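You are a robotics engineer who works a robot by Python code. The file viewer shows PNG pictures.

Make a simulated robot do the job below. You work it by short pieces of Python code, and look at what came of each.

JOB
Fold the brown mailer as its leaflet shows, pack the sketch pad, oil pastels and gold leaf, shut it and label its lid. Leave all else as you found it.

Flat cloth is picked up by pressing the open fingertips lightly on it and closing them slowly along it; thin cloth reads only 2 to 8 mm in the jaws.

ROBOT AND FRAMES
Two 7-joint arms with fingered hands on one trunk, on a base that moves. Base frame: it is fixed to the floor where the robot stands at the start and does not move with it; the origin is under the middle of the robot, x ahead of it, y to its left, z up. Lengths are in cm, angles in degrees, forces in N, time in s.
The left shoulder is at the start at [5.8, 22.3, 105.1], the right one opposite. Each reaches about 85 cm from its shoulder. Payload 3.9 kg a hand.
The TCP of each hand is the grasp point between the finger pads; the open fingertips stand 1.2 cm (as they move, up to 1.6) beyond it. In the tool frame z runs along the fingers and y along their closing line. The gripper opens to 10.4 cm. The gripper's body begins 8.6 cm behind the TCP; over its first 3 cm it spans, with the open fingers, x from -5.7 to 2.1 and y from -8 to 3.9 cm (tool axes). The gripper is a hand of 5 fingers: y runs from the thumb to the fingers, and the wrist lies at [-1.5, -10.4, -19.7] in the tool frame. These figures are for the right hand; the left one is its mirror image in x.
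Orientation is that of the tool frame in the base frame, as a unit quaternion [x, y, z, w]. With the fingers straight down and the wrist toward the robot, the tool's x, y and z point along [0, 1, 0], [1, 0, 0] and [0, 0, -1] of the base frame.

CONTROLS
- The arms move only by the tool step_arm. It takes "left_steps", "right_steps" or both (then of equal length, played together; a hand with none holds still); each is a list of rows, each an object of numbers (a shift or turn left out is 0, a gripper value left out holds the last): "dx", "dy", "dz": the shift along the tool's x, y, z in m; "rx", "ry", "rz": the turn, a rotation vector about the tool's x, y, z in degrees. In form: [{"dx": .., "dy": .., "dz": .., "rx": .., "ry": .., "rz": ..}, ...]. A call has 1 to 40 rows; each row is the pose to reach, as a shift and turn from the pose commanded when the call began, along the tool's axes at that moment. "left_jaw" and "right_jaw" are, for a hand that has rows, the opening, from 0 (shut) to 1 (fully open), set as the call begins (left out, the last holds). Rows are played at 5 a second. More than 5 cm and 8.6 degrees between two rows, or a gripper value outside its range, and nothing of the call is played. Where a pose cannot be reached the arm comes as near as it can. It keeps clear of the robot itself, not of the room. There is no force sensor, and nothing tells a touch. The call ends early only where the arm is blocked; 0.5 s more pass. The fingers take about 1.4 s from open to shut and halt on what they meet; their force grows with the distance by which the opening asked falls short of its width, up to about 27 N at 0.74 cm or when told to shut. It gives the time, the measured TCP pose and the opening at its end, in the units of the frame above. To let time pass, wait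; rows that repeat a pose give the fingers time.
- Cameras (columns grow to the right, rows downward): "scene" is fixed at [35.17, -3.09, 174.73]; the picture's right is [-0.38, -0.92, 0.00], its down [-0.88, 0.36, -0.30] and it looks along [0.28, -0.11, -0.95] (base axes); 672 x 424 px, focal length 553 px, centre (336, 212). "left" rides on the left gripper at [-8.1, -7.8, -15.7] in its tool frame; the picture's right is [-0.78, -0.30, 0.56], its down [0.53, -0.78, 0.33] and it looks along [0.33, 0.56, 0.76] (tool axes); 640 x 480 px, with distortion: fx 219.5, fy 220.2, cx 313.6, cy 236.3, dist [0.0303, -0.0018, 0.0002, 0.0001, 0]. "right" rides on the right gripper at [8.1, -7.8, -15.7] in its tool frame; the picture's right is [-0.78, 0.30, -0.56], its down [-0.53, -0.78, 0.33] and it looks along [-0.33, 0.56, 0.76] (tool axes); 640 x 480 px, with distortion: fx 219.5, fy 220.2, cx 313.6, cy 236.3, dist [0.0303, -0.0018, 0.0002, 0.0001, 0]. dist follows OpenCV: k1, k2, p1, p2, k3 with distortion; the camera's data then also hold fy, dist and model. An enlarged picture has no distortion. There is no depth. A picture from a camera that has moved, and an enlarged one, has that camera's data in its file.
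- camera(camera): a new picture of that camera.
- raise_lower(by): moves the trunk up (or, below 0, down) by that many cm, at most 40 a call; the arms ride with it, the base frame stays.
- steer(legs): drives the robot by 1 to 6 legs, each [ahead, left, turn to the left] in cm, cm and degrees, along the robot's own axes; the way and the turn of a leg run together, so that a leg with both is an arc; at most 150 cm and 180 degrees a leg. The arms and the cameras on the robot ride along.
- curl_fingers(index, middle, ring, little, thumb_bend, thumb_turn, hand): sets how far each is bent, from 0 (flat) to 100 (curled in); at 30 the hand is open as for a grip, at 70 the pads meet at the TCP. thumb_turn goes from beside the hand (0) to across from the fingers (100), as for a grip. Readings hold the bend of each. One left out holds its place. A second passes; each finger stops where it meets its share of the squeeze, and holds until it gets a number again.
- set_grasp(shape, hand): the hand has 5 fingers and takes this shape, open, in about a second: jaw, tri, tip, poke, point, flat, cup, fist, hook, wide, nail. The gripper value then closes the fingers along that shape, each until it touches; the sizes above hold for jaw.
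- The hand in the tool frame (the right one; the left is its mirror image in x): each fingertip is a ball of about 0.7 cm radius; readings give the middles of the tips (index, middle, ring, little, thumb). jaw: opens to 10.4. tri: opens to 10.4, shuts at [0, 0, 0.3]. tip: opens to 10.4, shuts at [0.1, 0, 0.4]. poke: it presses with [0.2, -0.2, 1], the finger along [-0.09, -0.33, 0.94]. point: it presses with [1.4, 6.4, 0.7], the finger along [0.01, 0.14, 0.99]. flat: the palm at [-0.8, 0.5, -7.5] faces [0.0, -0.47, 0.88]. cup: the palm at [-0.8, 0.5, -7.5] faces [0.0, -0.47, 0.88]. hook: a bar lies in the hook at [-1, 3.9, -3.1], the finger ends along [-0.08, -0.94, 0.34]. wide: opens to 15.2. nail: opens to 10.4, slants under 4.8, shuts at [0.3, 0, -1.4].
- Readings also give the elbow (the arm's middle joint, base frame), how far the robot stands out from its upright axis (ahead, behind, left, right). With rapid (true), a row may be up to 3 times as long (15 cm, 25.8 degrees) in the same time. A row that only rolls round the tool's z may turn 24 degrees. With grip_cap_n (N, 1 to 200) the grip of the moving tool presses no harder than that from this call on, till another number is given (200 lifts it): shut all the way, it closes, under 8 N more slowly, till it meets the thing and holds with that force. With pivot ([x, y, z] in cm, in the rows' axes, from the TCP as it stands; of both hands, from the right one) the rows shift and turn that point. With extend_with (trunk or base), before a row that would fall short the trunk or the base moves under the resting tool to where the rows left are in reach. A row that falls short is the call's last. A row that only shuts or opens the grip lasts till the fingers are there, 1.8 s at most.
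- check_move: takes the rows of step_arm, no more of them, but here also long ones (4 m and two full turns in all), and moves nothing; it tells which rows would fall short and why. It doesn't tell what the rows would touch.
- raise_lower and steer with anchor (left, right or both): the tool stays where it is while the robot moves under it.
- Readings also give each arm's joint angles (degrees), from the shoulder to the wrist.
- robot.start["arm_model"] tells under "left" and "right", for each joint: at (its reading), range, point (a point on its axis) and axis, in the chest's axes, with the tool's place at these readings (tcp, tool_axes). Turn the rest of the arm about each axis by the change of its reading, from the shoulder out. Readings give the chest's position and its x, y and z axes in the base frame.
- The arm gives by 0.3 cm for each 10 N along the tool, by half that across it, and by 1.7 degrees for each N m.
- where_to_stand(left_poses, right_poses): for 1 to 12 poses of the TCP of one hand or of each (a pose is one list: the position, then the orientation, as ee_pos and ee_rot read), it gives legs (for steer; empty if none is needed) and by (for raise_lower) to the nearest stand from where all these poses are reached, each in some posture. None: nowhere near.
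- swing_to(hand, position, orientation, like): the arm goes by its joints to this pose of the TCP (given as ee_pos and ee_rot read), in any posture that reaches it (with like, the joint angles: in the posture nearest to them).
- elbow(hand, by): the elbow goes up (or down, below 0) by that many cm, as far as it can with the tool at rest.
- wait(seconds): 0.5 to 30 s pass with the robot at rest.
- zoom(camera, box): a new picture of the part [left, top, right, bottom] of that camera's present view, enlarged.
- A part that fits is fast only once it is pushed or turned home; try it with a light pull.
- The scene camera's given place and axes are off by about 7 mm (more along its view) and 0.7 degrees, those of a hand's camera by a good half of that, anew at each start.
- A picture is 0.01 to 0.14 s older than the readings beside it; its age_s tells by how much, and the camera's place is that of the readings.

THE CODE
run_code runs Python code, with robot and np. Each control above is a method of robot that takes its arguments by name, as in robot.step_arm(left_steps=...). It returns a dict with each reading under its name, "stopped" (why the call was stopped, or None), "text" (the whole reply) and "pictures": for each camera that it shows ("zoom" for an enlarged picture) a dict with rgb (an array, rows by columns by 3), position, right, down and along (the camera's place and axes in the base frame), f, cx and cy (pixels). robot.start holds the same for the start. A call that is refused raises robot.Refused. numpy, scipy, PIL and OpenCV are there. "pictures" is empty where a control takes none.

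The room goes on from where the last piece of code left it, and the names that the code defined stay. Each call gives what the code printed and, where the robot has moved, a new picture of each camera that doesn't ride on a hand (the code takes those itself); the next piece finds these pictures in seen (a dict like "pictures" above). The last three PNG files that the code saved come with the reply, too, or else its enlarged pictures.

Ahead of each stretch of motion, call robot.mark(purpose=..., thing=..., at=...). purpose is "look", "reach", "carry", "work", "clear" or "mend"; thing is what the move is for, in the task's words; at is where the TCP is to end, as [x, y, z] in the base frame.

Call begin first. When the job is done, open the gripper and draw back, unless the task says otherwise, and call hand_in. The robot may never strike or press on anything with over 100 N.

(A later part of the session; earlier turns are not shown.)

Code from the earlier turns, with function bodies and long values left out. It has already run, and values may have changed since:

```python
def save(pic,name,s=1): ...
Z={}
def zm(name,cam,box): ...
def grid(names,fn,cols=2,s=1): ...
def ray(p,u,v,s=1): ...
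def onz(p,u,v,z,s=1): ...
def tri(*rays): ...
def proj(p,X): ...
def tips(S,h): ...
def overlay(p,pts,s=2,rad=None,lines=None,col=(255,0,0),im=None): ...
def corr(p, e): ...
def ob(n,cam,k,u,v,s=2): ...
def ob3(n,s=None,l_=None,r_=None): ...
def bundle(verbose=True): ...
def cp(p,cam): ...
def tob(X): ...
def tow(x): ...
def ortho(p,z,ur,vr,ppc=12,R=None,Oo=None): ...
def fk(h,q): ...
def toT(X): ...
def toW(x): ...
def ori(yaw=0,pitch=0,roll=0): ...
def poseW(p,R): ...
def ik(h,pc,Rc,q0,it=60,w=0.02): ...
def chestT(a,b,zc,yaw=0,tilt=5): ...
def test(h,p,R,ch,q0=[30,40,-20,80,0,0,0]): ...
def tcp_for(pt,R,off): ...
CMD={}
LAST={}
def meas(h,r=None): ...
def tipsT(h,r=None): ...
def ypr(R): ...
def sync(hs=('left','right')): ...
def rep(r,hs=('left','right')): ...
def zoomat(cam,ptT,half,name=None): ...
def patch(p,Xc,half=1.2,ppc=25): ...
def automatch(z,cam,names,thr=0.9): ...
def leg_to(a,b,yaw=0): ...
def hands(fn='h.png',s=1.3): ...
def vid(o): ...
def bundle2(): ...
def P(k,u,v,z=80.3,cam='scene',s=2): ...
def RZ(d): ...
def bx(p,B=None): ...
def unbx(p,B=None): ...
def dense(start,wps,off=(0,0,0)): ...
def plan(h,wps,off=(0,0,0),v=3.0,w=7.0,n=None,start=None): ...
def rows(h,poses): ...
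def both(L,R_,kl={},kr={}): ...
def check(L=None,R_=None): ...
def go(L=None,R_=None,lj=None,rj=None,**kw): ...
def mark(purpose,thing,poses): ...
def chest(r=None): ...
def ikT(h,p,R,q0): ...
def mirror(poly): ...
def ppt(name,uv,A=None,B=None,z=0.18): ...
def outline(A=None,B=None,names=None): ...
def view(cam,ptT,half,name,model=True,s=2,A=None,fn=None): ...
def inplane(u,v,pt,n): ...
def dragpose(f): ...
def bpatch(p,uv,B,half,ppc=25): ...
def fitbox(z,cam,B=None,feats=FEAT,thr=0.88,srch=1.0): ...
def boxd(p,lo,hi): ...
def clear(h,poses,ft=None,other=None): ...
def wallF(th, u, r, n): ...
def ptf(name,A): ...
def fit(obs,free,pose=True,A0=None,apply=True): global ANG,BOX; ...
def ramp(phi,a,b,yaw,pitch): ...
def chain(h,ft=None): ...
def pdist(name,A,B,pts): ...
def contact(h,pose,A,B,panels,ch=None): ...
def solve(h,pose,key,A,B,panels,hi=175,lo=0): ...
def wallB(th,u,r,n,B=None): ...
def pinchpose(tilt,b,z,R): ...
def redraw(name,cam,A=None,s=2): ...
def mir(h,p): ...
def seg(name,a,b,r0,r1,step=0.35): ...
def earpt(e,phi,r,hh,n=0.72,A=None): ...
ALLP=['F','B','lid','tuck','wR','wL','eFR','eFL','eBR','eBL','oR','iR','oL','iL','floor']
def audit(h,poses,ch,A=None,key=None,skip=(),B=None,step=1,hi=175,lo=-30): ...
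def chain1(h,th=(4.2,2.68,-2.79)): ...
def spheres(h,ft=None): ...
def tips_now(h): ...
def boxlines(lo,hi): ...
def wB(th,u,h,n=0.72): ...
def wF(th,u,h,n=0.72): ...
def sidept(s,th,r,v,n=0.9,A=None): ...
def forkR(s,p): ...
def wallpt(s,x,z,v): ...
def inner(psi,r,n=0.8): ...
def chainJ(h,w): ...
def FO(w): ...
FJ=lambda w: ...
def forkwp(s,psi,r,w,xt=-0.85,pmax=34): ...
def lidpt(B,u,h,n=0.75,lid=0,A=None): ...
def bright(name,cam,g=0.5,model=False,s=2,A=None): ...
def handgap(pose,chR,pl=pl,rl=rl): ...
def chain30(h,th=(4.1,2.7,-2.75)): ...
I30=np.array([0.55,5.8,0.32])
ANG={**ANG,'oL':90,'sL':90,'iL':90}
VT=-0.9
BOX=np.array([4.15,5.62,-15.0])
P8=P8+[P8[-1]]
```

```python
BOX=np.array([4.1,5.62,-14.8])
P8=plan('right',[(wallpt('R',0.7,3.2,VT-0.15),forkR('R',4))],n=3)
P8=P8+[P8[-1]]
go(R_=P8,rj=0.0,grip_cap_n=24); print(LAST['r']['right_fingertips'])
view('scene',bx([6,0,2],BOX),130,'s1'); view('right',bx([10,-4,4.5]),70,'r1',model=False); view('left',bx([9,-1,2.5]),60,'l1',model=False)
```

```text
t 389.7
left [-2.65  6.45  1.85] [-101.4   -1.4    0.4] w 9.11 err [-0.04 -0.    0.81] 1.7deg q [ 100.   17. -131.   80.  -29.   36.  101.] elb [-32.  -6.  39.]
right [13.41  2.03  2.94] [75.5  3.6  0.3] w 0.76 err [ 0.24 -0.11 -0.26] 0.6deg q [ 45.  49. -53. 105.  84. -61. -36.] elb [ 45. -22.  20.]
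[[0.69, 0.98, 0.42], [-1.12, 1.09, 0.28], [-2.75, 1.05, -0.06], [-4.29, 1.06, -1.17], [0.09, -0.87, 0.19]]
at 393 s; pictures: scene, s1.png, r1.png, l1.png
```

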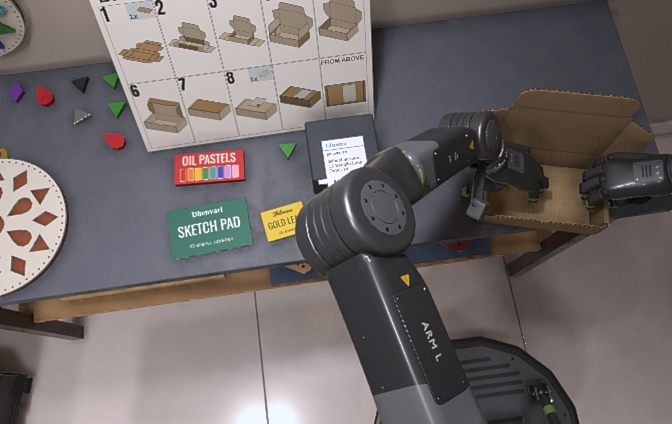

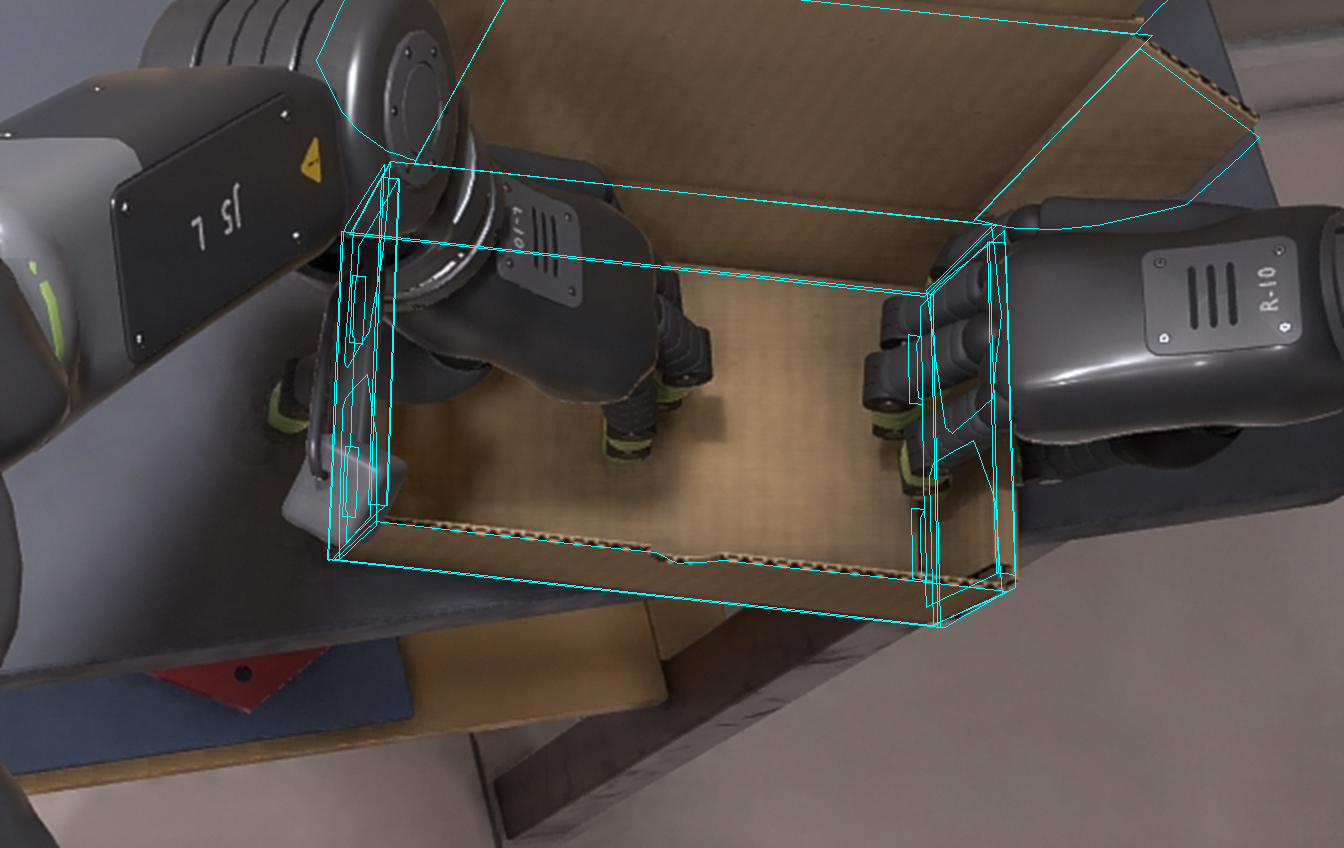

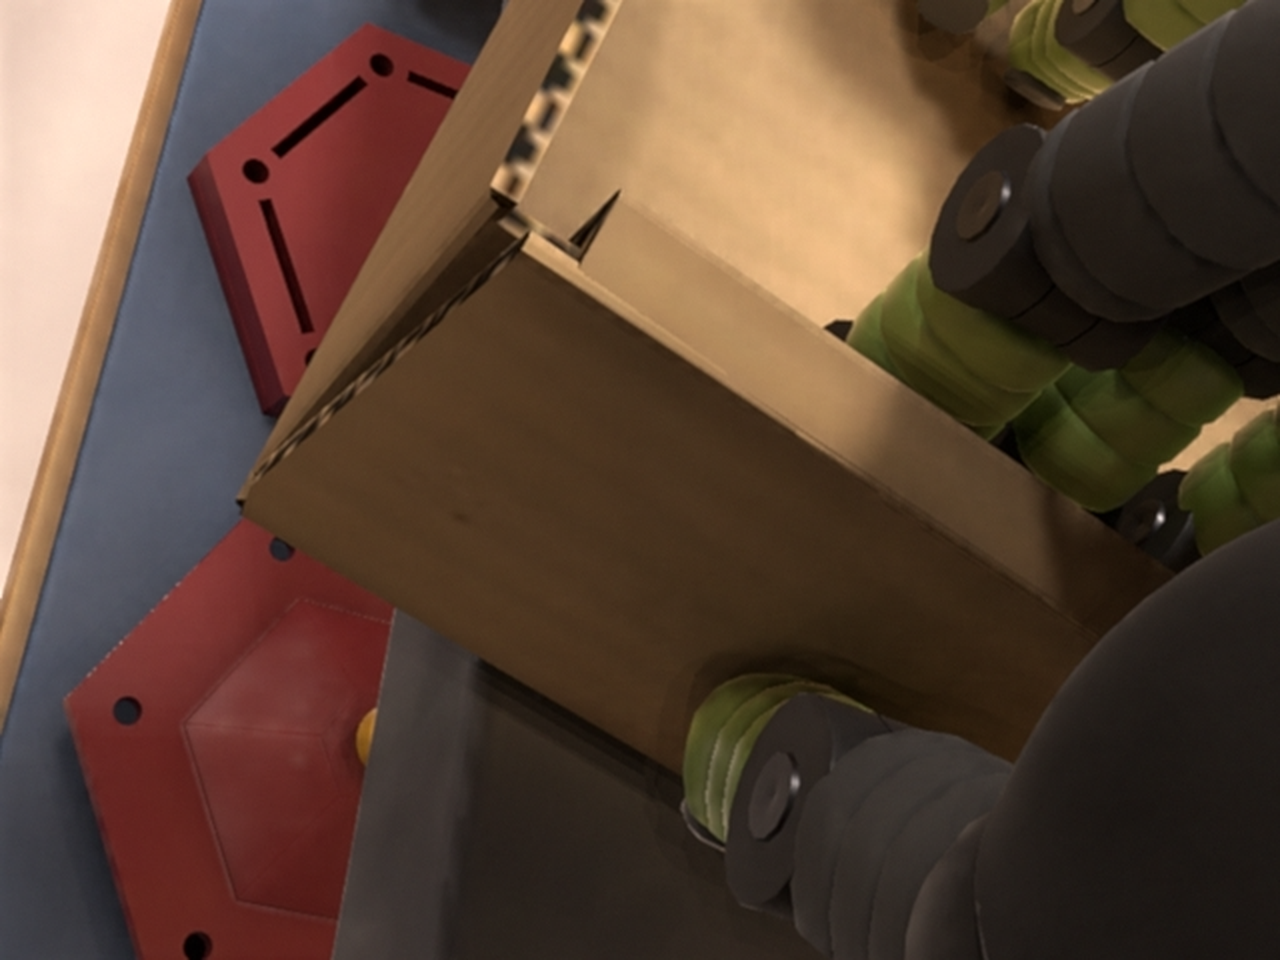

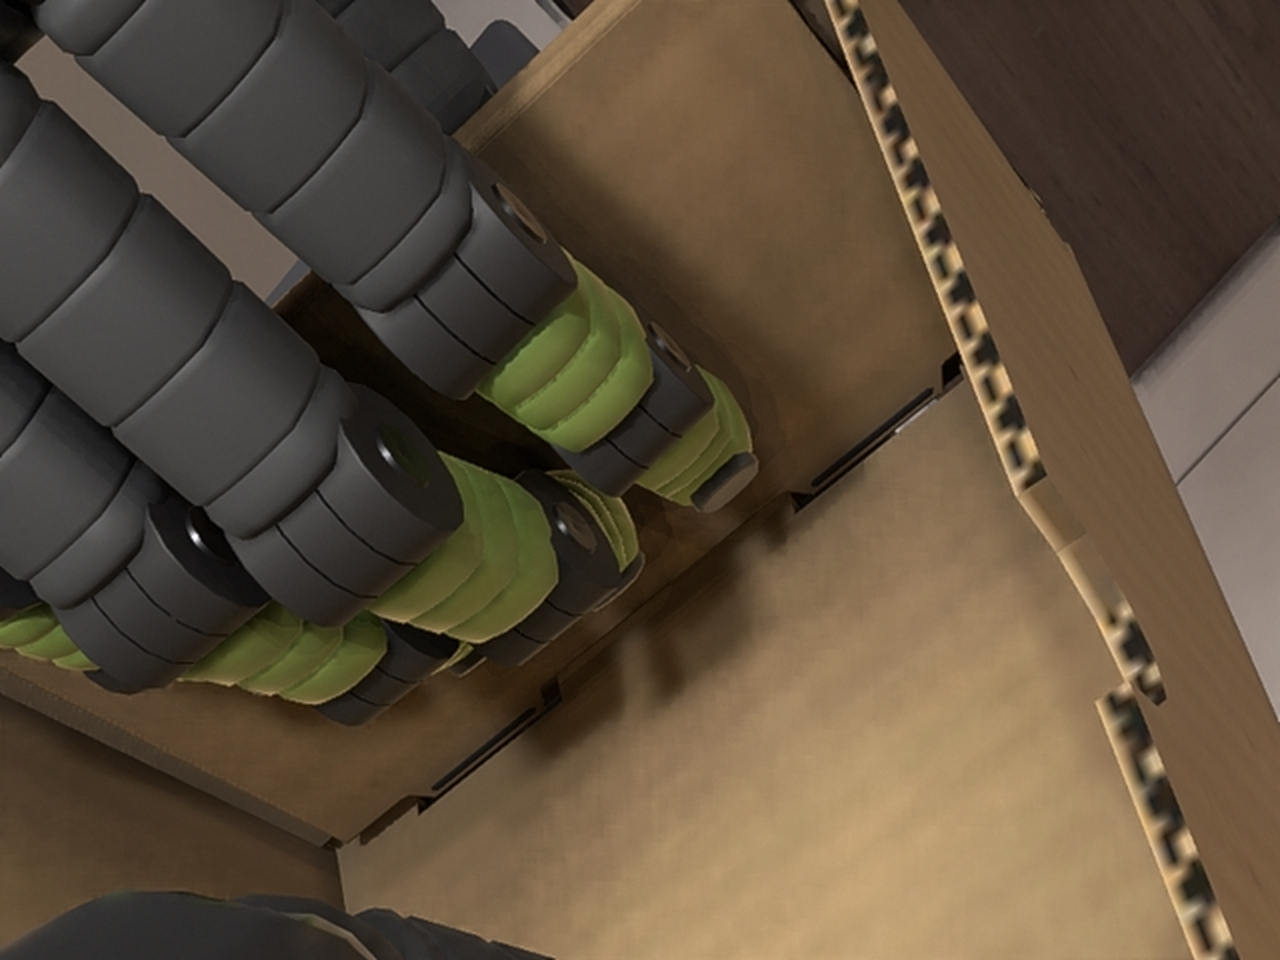

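```python
P8=plan('right',[(wallpt('R',0.45,1.65,VT-0.15),forkR('R',4))],n=5)
P8=P8+[P8[-1]]
mark('work','mailer: press the right inner wall down into its slots',P8)
go(R_=P8); print(LAST['r']['right_fingertips'])
view('scene',bx([6,0,2],BOX),130,'s1'); view('right',bx([10,-4,4.5]),70,'r1',model=False); view('left',bx([9,-1,2.5]),60,'l1',model=False)
```

```text
t 395.3
left [-2.55  6.43  1.62] [-101.1   -1.8    0.3] w 9.22 err [ 0.07 -0.02  0.58] 1.2deg q [ 100.   17. -131.   80.  -29.   36.  102.] elb [-31.  -6.  39.]
right [13.4   2.16  2.29] [75.7  4.  -0. ] w 0.77 err [-0.01  0.09  0.64] 0.5deg q [ 44.  49. -53. 105.  84. -60. -37.] elb [ 45. -22.  20.]
[[0.63, 1.01, 0.4], [-1.12, 1.09, 0.28], [-2.75, 1.05, -0.06], [-4.28, 1.03, -1.24], [0.09, -0.88, 0.09]]
at 399 s; pictures: scene, s1.png, r1.png, l1.png
```

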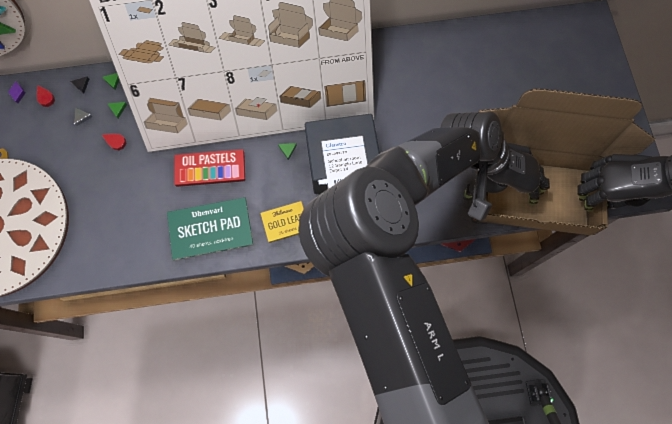

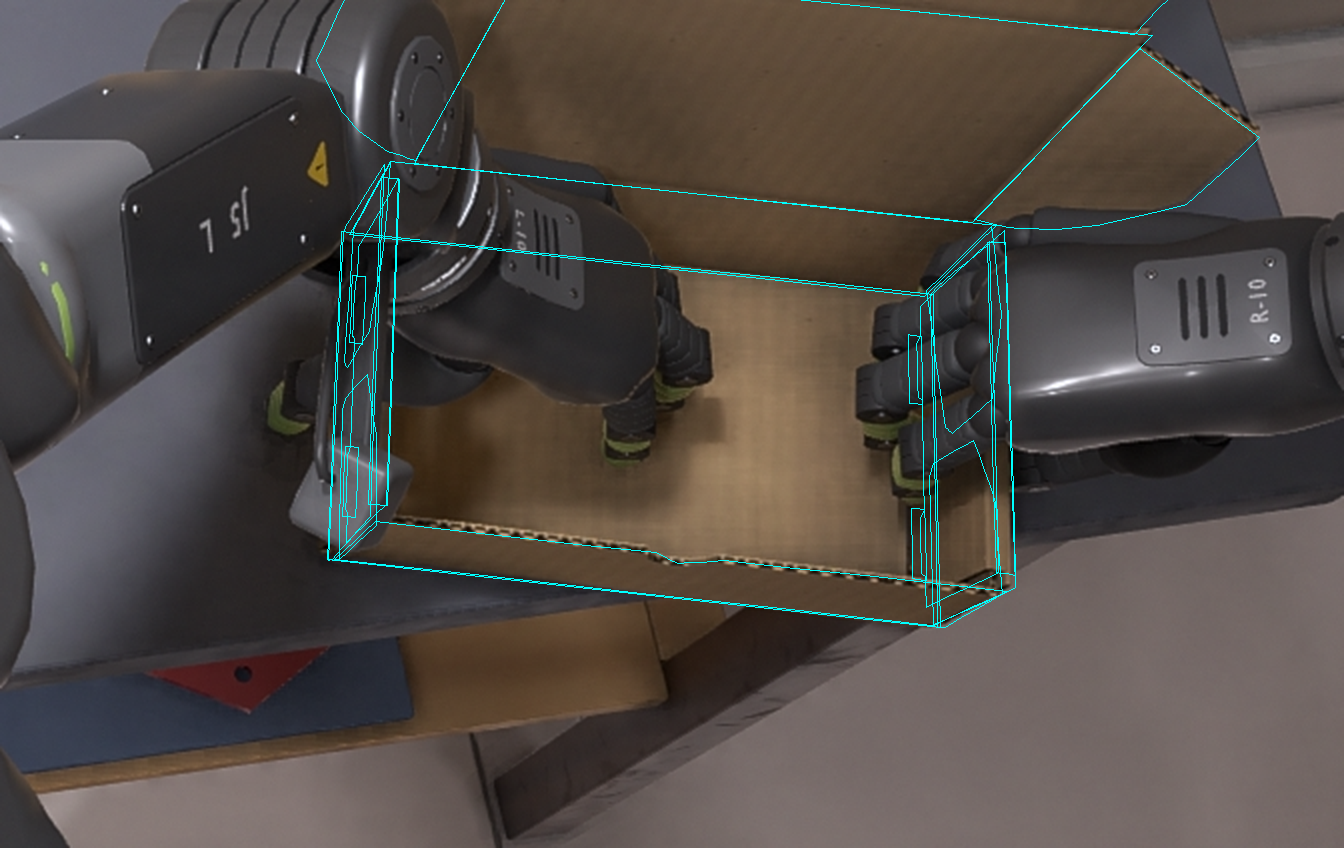

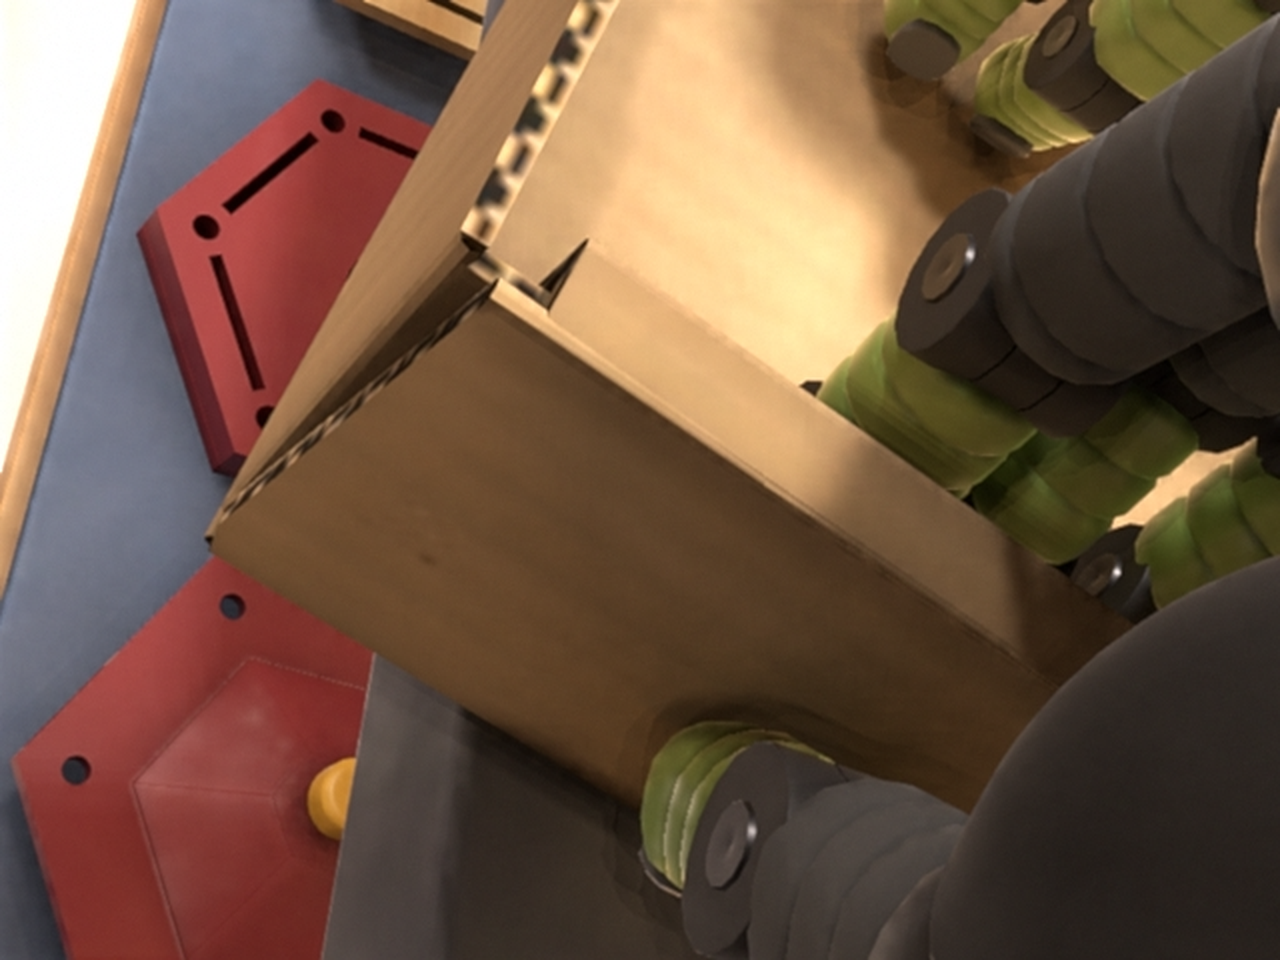

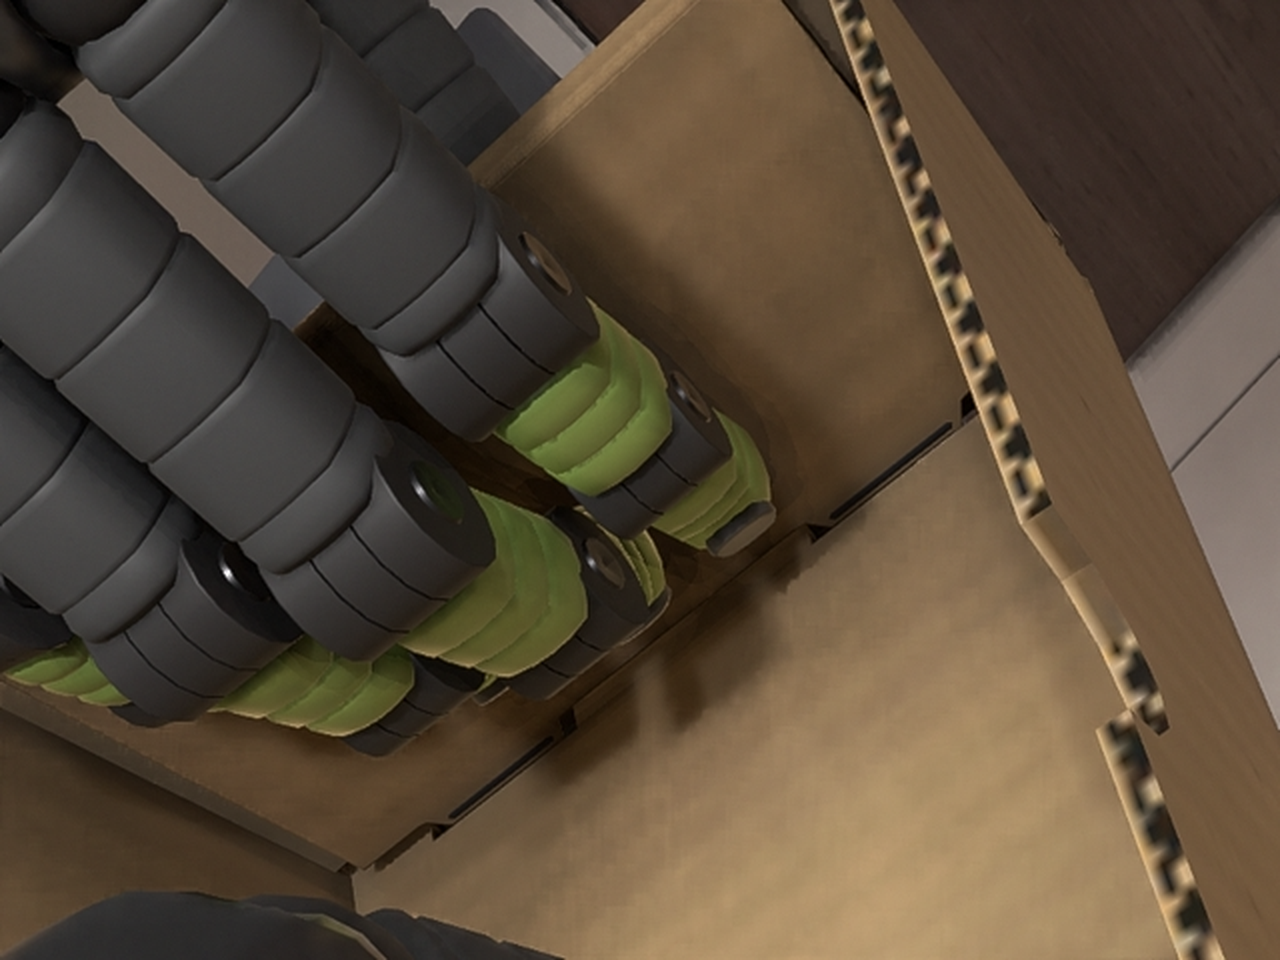

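```python
BOX=np.array([4.05,5.64,-14.8])
pl0,Rl0=CMD['left']; pr0,Rr0=CMD['right']
PLa=plan('left',[(pl0+[0,0,2.5],Rl0),(pl0+[0.3,-0.3,7.6],ori(-98,0))],n=5)
PRa=plan('right',[(np.r_[pr0[:2],2.3],Rr0)],n=3); PRa=PRa+[PRa[-1]]*2
Bt=np.array([4.0,8.6,0.0])
LI30=mir('left',I30)
Rp=ori(-45,3)
hov=bx([5.6,-6.8,10.0],Bt)
PLb=plan('left',[(tcp_for(hov,Rp,LI30),Rp)],start=PLa[-1],w=7.5)
PRb=plan('right',[(bx([10.36-0.45,-1.05,2.3],Bt),ori(95,4))],start=PRa[-1],n=len(PLb))
PL=PLa+PLb; PR=PRa+PRb
Pp=plan('left',[(bx([9.55,-4.7,7.5],Bt),Rp),(bx([9.55,-4.7,5.0],Bt),Rp)],off=LI30,start=PL[-1])
check(PL+Pp,PR+[PR[-1]]*len(Pp))
q=LAST['r']['left_joint angles']
for p_ in (PL+Pp)[::2]:
    q,e,el,wr=ikT('left',*p_,q); print(q.round(0),round(e,2),el.round(0),wr.round(0))
clear('left',PL,other=PR)
cjl=chainJ('left',10.4)
for k,p_ in enumerate(PL):
    f=max(0,(k-4)/len(PLb)); Bk=BOX+(Bt-BOX)*f
    print(k,contact('left',p_,ANG,Bk,[q_ for q_ in ALLP if q_!='floor'],cjl)[:3])
```

```text
18 rows: every row is in reach
left fingertips at the last pose, as now bent (base frame): [[46.8, -56.2, 85.2], [48.3, -55.4, 85.1], [49.7, -54.6, 85.5], [50.9, -53.5, 87.4], [41.5, -46.1, 84.8]]
right fingertips at the last pose, as now bent (base frame): [[49.9, -56.5, 82.1], [51.7, -56.7, 82.2], [53.3, -57.0, 82.6], [54.8, -57.4, 83.8], [50.2, -58.4, 82.3]]
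[ 101.   16. -132.   80.  -29.   36.  103.] 0.0 [-31.  -6.  40.] [-12.  10.  22.]
[ 106.   18. -131.   83.  -28.   37.  105.] 0.0 [-32.  -7.  42.] [-12.   9.  26.]
[ 109.   20. -131.   86.  -26.   37.  107.] 0.0 [-33.  -7.  44.] [-12.   9.  28.]
[ 114.   18. -135.   95.  -26.   24.  119.] 0.0 [-32.  -8.  46.] [-12.   6.  29.]
[ 121.   12. -143.  105.  -23.    6.  133.] 0.0 [-29.  -9.  50.] [-10.   1.  29.]
[ 128.    3. -145.  113.   -3.  -10.  134.] 0.08 [-24. -10.  54.] [-7. -4. 30.]
[ 131.   -4. -145.  118.   15.  -23.  135.] 0.01 [-20. -11.  55.] [-5. -8. 29.]
[ 131.   -8. -145.  117.   19.  -25.  137.] 0.0 [-17. -12.  55.] [-3. -8. 29.]
[ 125.  -13. -145.  108.   21.  -25.  135.] 0.0 [-15. -10.  52.] [-0. -7. 25.]
left {'table': (0.5, 't1', 0), 'hand': (1.8, 't1', 'k0', 11)}
0 (0.84, 'oL', 'Tb2.8')
1 (1.36, 'oL', 'Ta0.0')
2 (1.21, 'oL', 'Ta0.0')
3 (1.73, 'oL', 'Ta0.0')
4 (2.12, 'lid', 'Lm0.0')
5 (2.04, 'oL', 'Ta0.0')
6 (1.91, 'oL', 'Ta0.0')
7 (2.09, 'iL', 'Ta0.0')
8 (2.35, 'F', 'Ta0.0')
9 (3.13, 'F', 'Ta0.0')
10 (3.56, 'F', 'Id0.0')
11 (3.43, 'F', 'Id0.0')
12 (3.46, 'F', 'Id0.0')
13 (3.56, 'F', 'Id0.0')
at 401 s; pictures: scene
```

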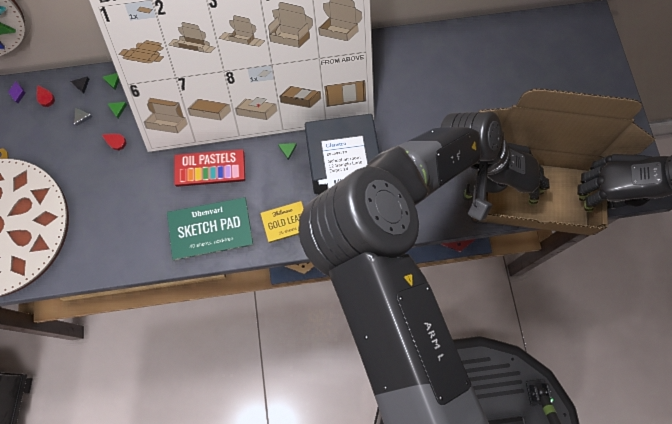

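```python
hov=bx([4.6,-7.0,10.0],Bt)
PLb=plan('left',[(tcp_for(hov,Rp,LI30),Rp)],start=PLa[-1],w=7.0)
PRb=plan('right',[(bx([10.36-0.45,-1.05,2.3],Bt),ori(95,4))],start=PRa[-1],n=len(PLb))
PL=PLa+PLb; PR=PRa+PRb
mark('carry','mailer: slide it square onto the table',PR)
go(PL,PR,grip_cap_n=14)
r=robot.curl_fingers(index=30,middle=100,ring=100,little=100,thumb_bend=90,thumb_turn=25,hand='left'); rep(r)
BOX=Bt.copy()
view('scene',bx([2,0,2],BOX),130,'s1'); view('right',bx([8,-3,3]),160,'r1'); view('left',bx([8,-1,3]),120,'l1')
```

```text
t 405.7
left [ 3.85 -2.15 10.25] [-45.    2.9   0.1] w 10.16 err [-0.25 -0.03  0.23] 0.1deg q [ 128.    2. -140.  122.   28.  -29.  120.] elb [-23. -10.  54.]
right [13.99  7.58  2.41] [94.9  4.2  0.2] w 0.69 err [0.08 0.03 0.11] 0.4deg q [ 54.  38. -55.  81.  97. -76. -66.] elb [ 40. -16.  20.]
t 406.9
left [ 3.85 -2.16 10.23] [-45.    2.9   0.1] w 4.1 err [-0.25 -0.04  0.21] 0.1deg q [ 128.    2. -140.  122.   28.  -29.  120.] elb [-23. -10.  54.]
right [13.97  7.56  2.4 ] [94.9  4.2  0.4] w 0.69 err [0.06 0.01 0.1 ] 0.4deg q [ 54.  38. -55.  81.  97. -76. -66.] elb [ 40. -16.  20.]
at 407 s; pictures: scene, s1.png, r1.png, l1.png
```

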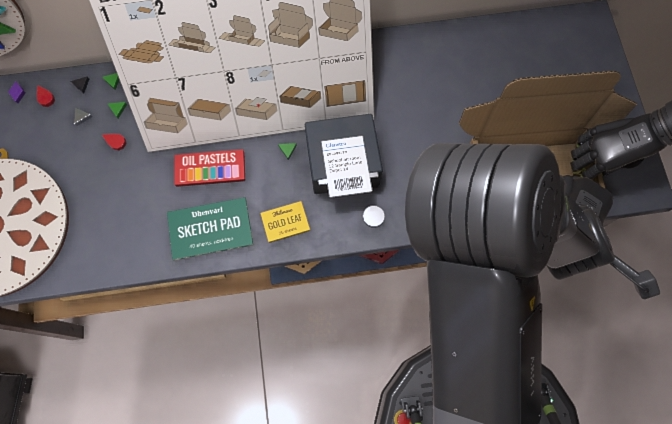

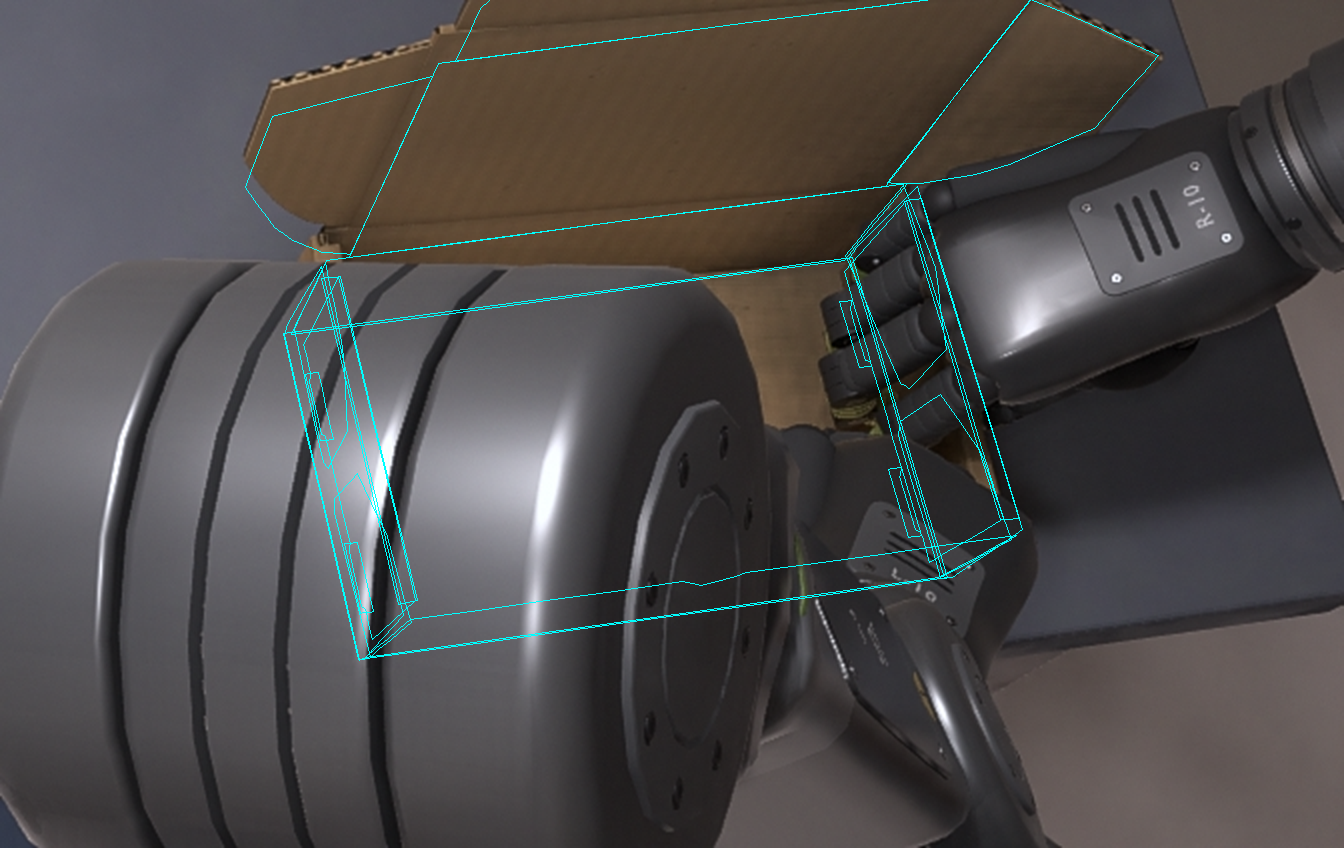

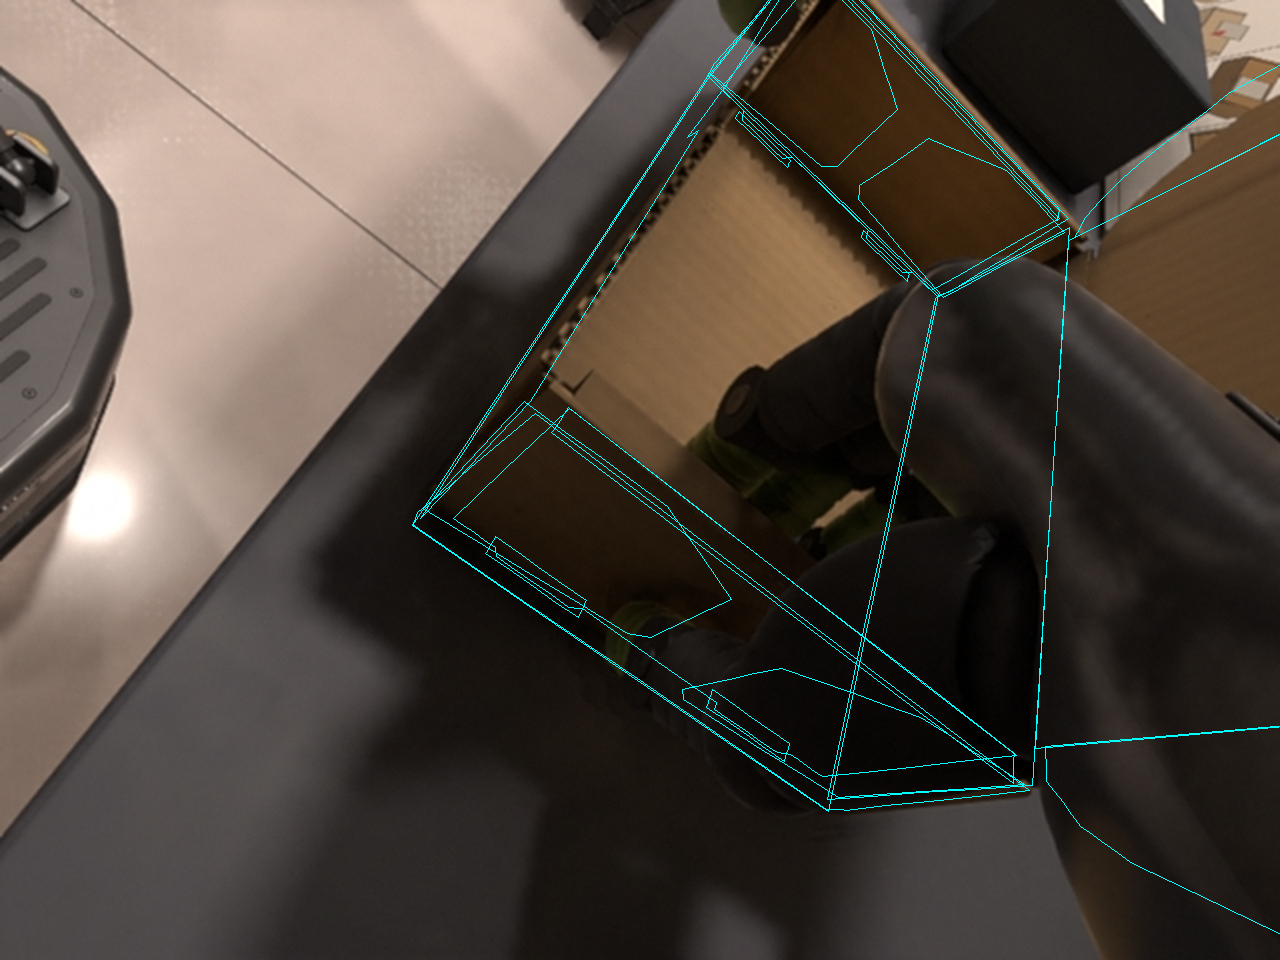

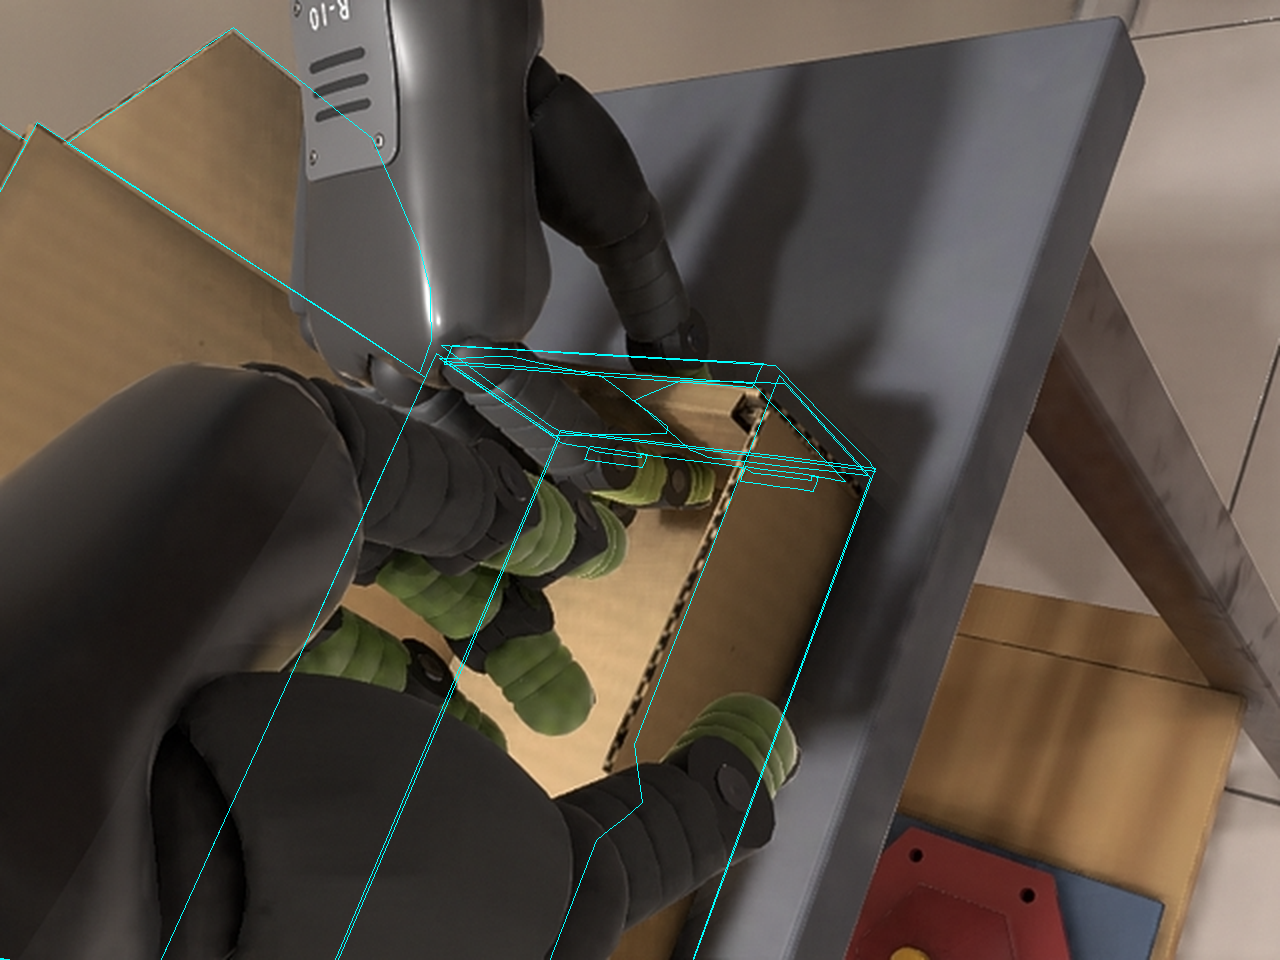

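```python
obs=[('s1','scene','wL',(-13.82,21.05),272,82),('s1','scene','wR',(13.82,21.05),1162,58),('s1','scene','lid',(-9.28,23.35),436,29),
('r1','right','F',(10.1,-11.57),546,358,0.09),('r1','right','floor',(10.36,-6.08),432,497,0),('l1','left','F',(10.1,-11.57),766,398,0.09),('l1','left','floor',(10.36,-6.08),862,497,0),('l1','left','wR',(13.82,21.05),233,29),('l1','left','lid',(9.28,23.35),36,124)]
A_,B_=fit(obs,['F','lid'],apply=False)
BOX=np.array(B_); ANG.update(F=A_['F'],lid=A_['lid'],sR=58,iR=122)
view('right',bx([9,-4,4]),90,'r1'); view('left',bx([9,-4,4]),60,'l1'); print(tips_now('left').round(2),tips_now('right').round(2))
```

```text
{'F': 85.89, 'lid': -0.65} [ 3.64  9.26 -3.18] res [0.27 0.13 0.11 0.2  0.18 0.16 0.12 0.05 0.07]
[[-0.65  5.19  0.31]
 [ 1.04  2.7   0.28]
 [ 3.06  2.62  0.17]
 [ 4.81  2.66 -1.03]
 [-2.18 -0.08 -0.27]] [[ 0.74  1.28  0.51]
 [-1.22  1.11  0.4 ]
 [-2.77  1.   -0.11]
 [-4.35  0.75 -1.33]
 [ 0.09 -0.72  0.17]]
at 407 s; pictures: scene, r1.png, l1.png
```

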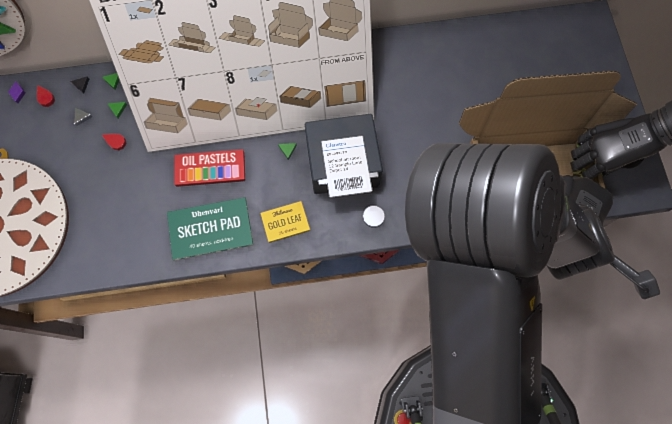

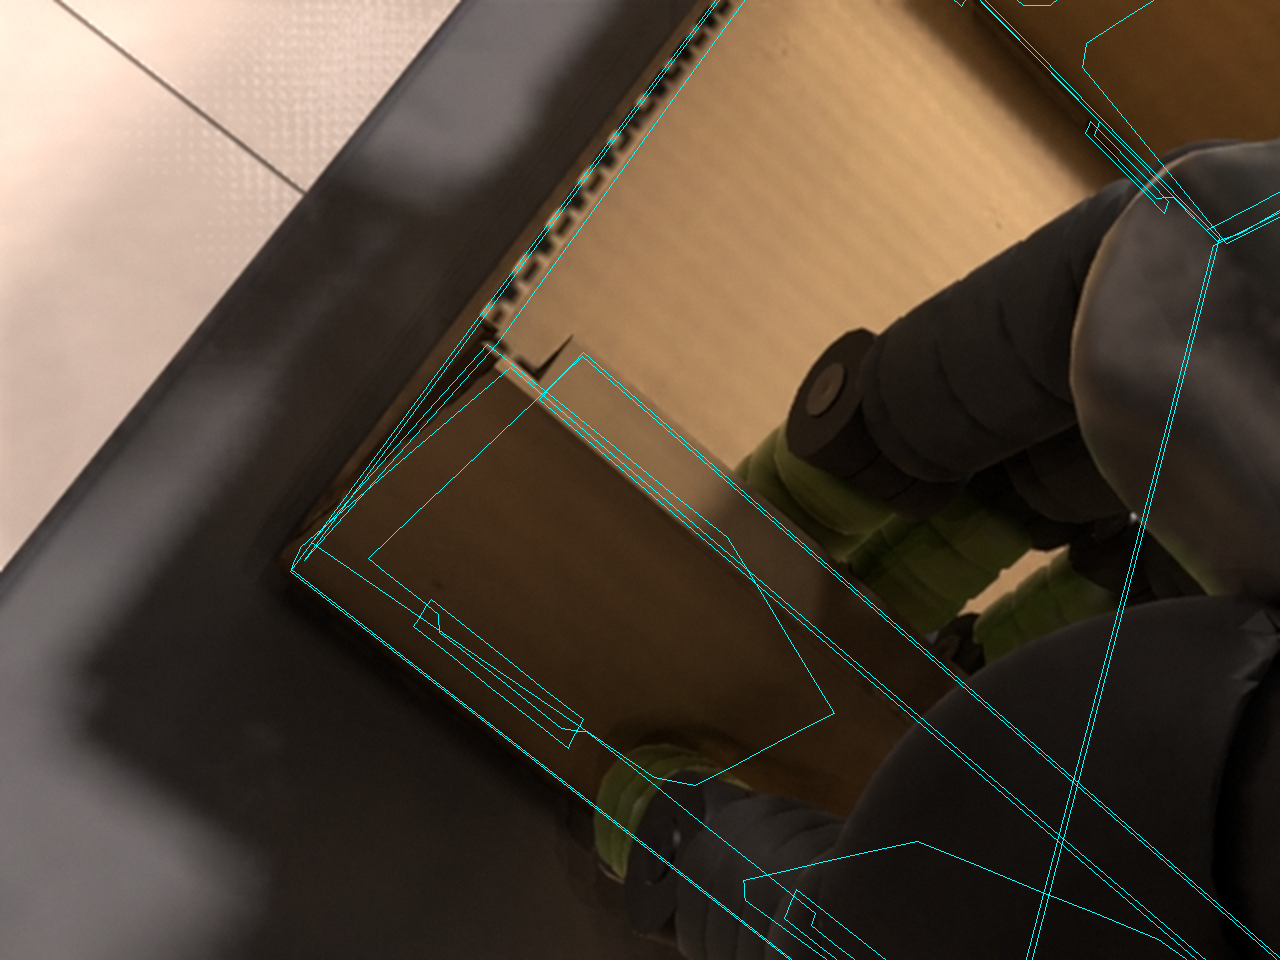

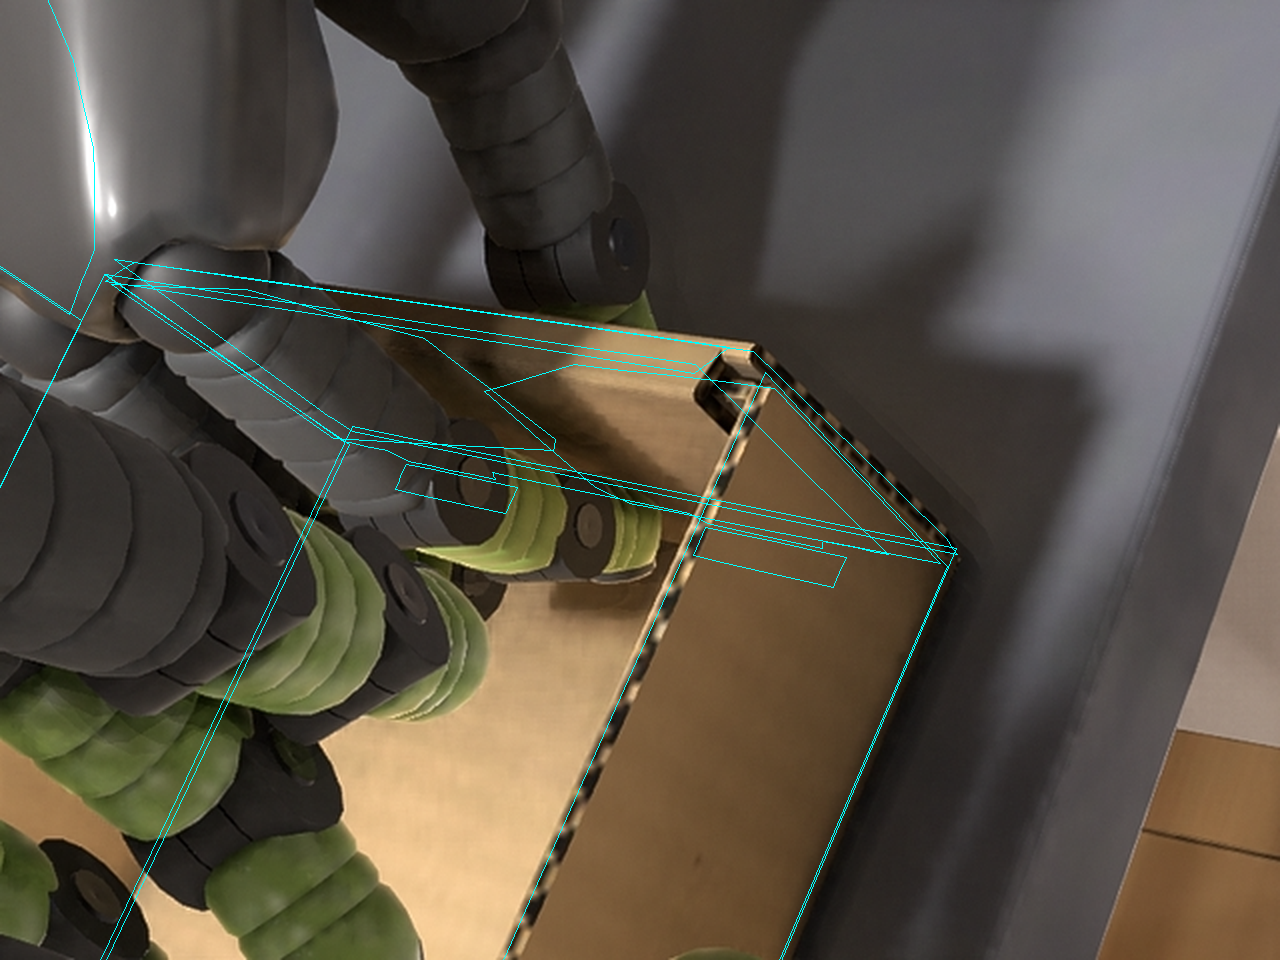

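```python
def tri2(*o):
    A=np.zeros((3,3)); b=np.zeros(3); L_=[]
    for k,cam,px,py in o:
        c,d=ray(cp(Z[k],cam),px,py,2); M=np.eye(3)-np.outer(d,d); A+=M; b+=M@c; L_.append((c,M))
    x=np.linalg.solve(A,b); return toT(x),round(max(np.linalg.norm(M@(x-c)) for c,M in L_),2)
x,e=tri2(('r1','right',573,337),('l1','left',697,392)); print(x,unbx(x),e); SC=x
x,e=tri2(('r1','right',495,362),('l1','left',752,345)); print(x,unbx(x),e)
mark('reach','mailer: top of the right inner wall',[(tcp_for(bx([9.6,-4.7,5.0]),Rp,LI30),Rp)])
r=robot.elbow(hand='left',by=-26); rep(r); print(r['left_fingertips'],r['left_bend'])
view('scene',bx([2,0,2],BOX),130,'s1')
```

```text
[12.93  2.87  5.87] [ 9.62 -5.87  5.87] 0.04
[13.64  2.41  5.76] [10.36 -6.29  5.76] 0.08
t 409.0
left [ 3.86 -2.15 10.24] [-45.    2.9  -0.2] w 2.29 err [-0.24 -0.03  0.22] 0.2deg q [ 77.  26. -88. 122.  44. -69.  56.] elb [-35.  -8.  28.]
right [13.96  7.57  2.4 ] [94.9  4.2  0.2] w 0.72 err [0.05 0.02 0.1 ] 0.4deg q [ 55.  38. -55.  81.  97. -75. -66.] elb [ 40. -17.  20.]
[[-0.57, 5.38, 0.48], [0.95, -1.68, -2.71], [2.44, -1.87, -2.26], [3.5, -1.16, -2.03], [-1.84, 2.42, -1.47]] [33.0, 85.0, 83.0, 78.0, 86.0, 91.0]
at 409 s; pictures: scene, s1.png
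```

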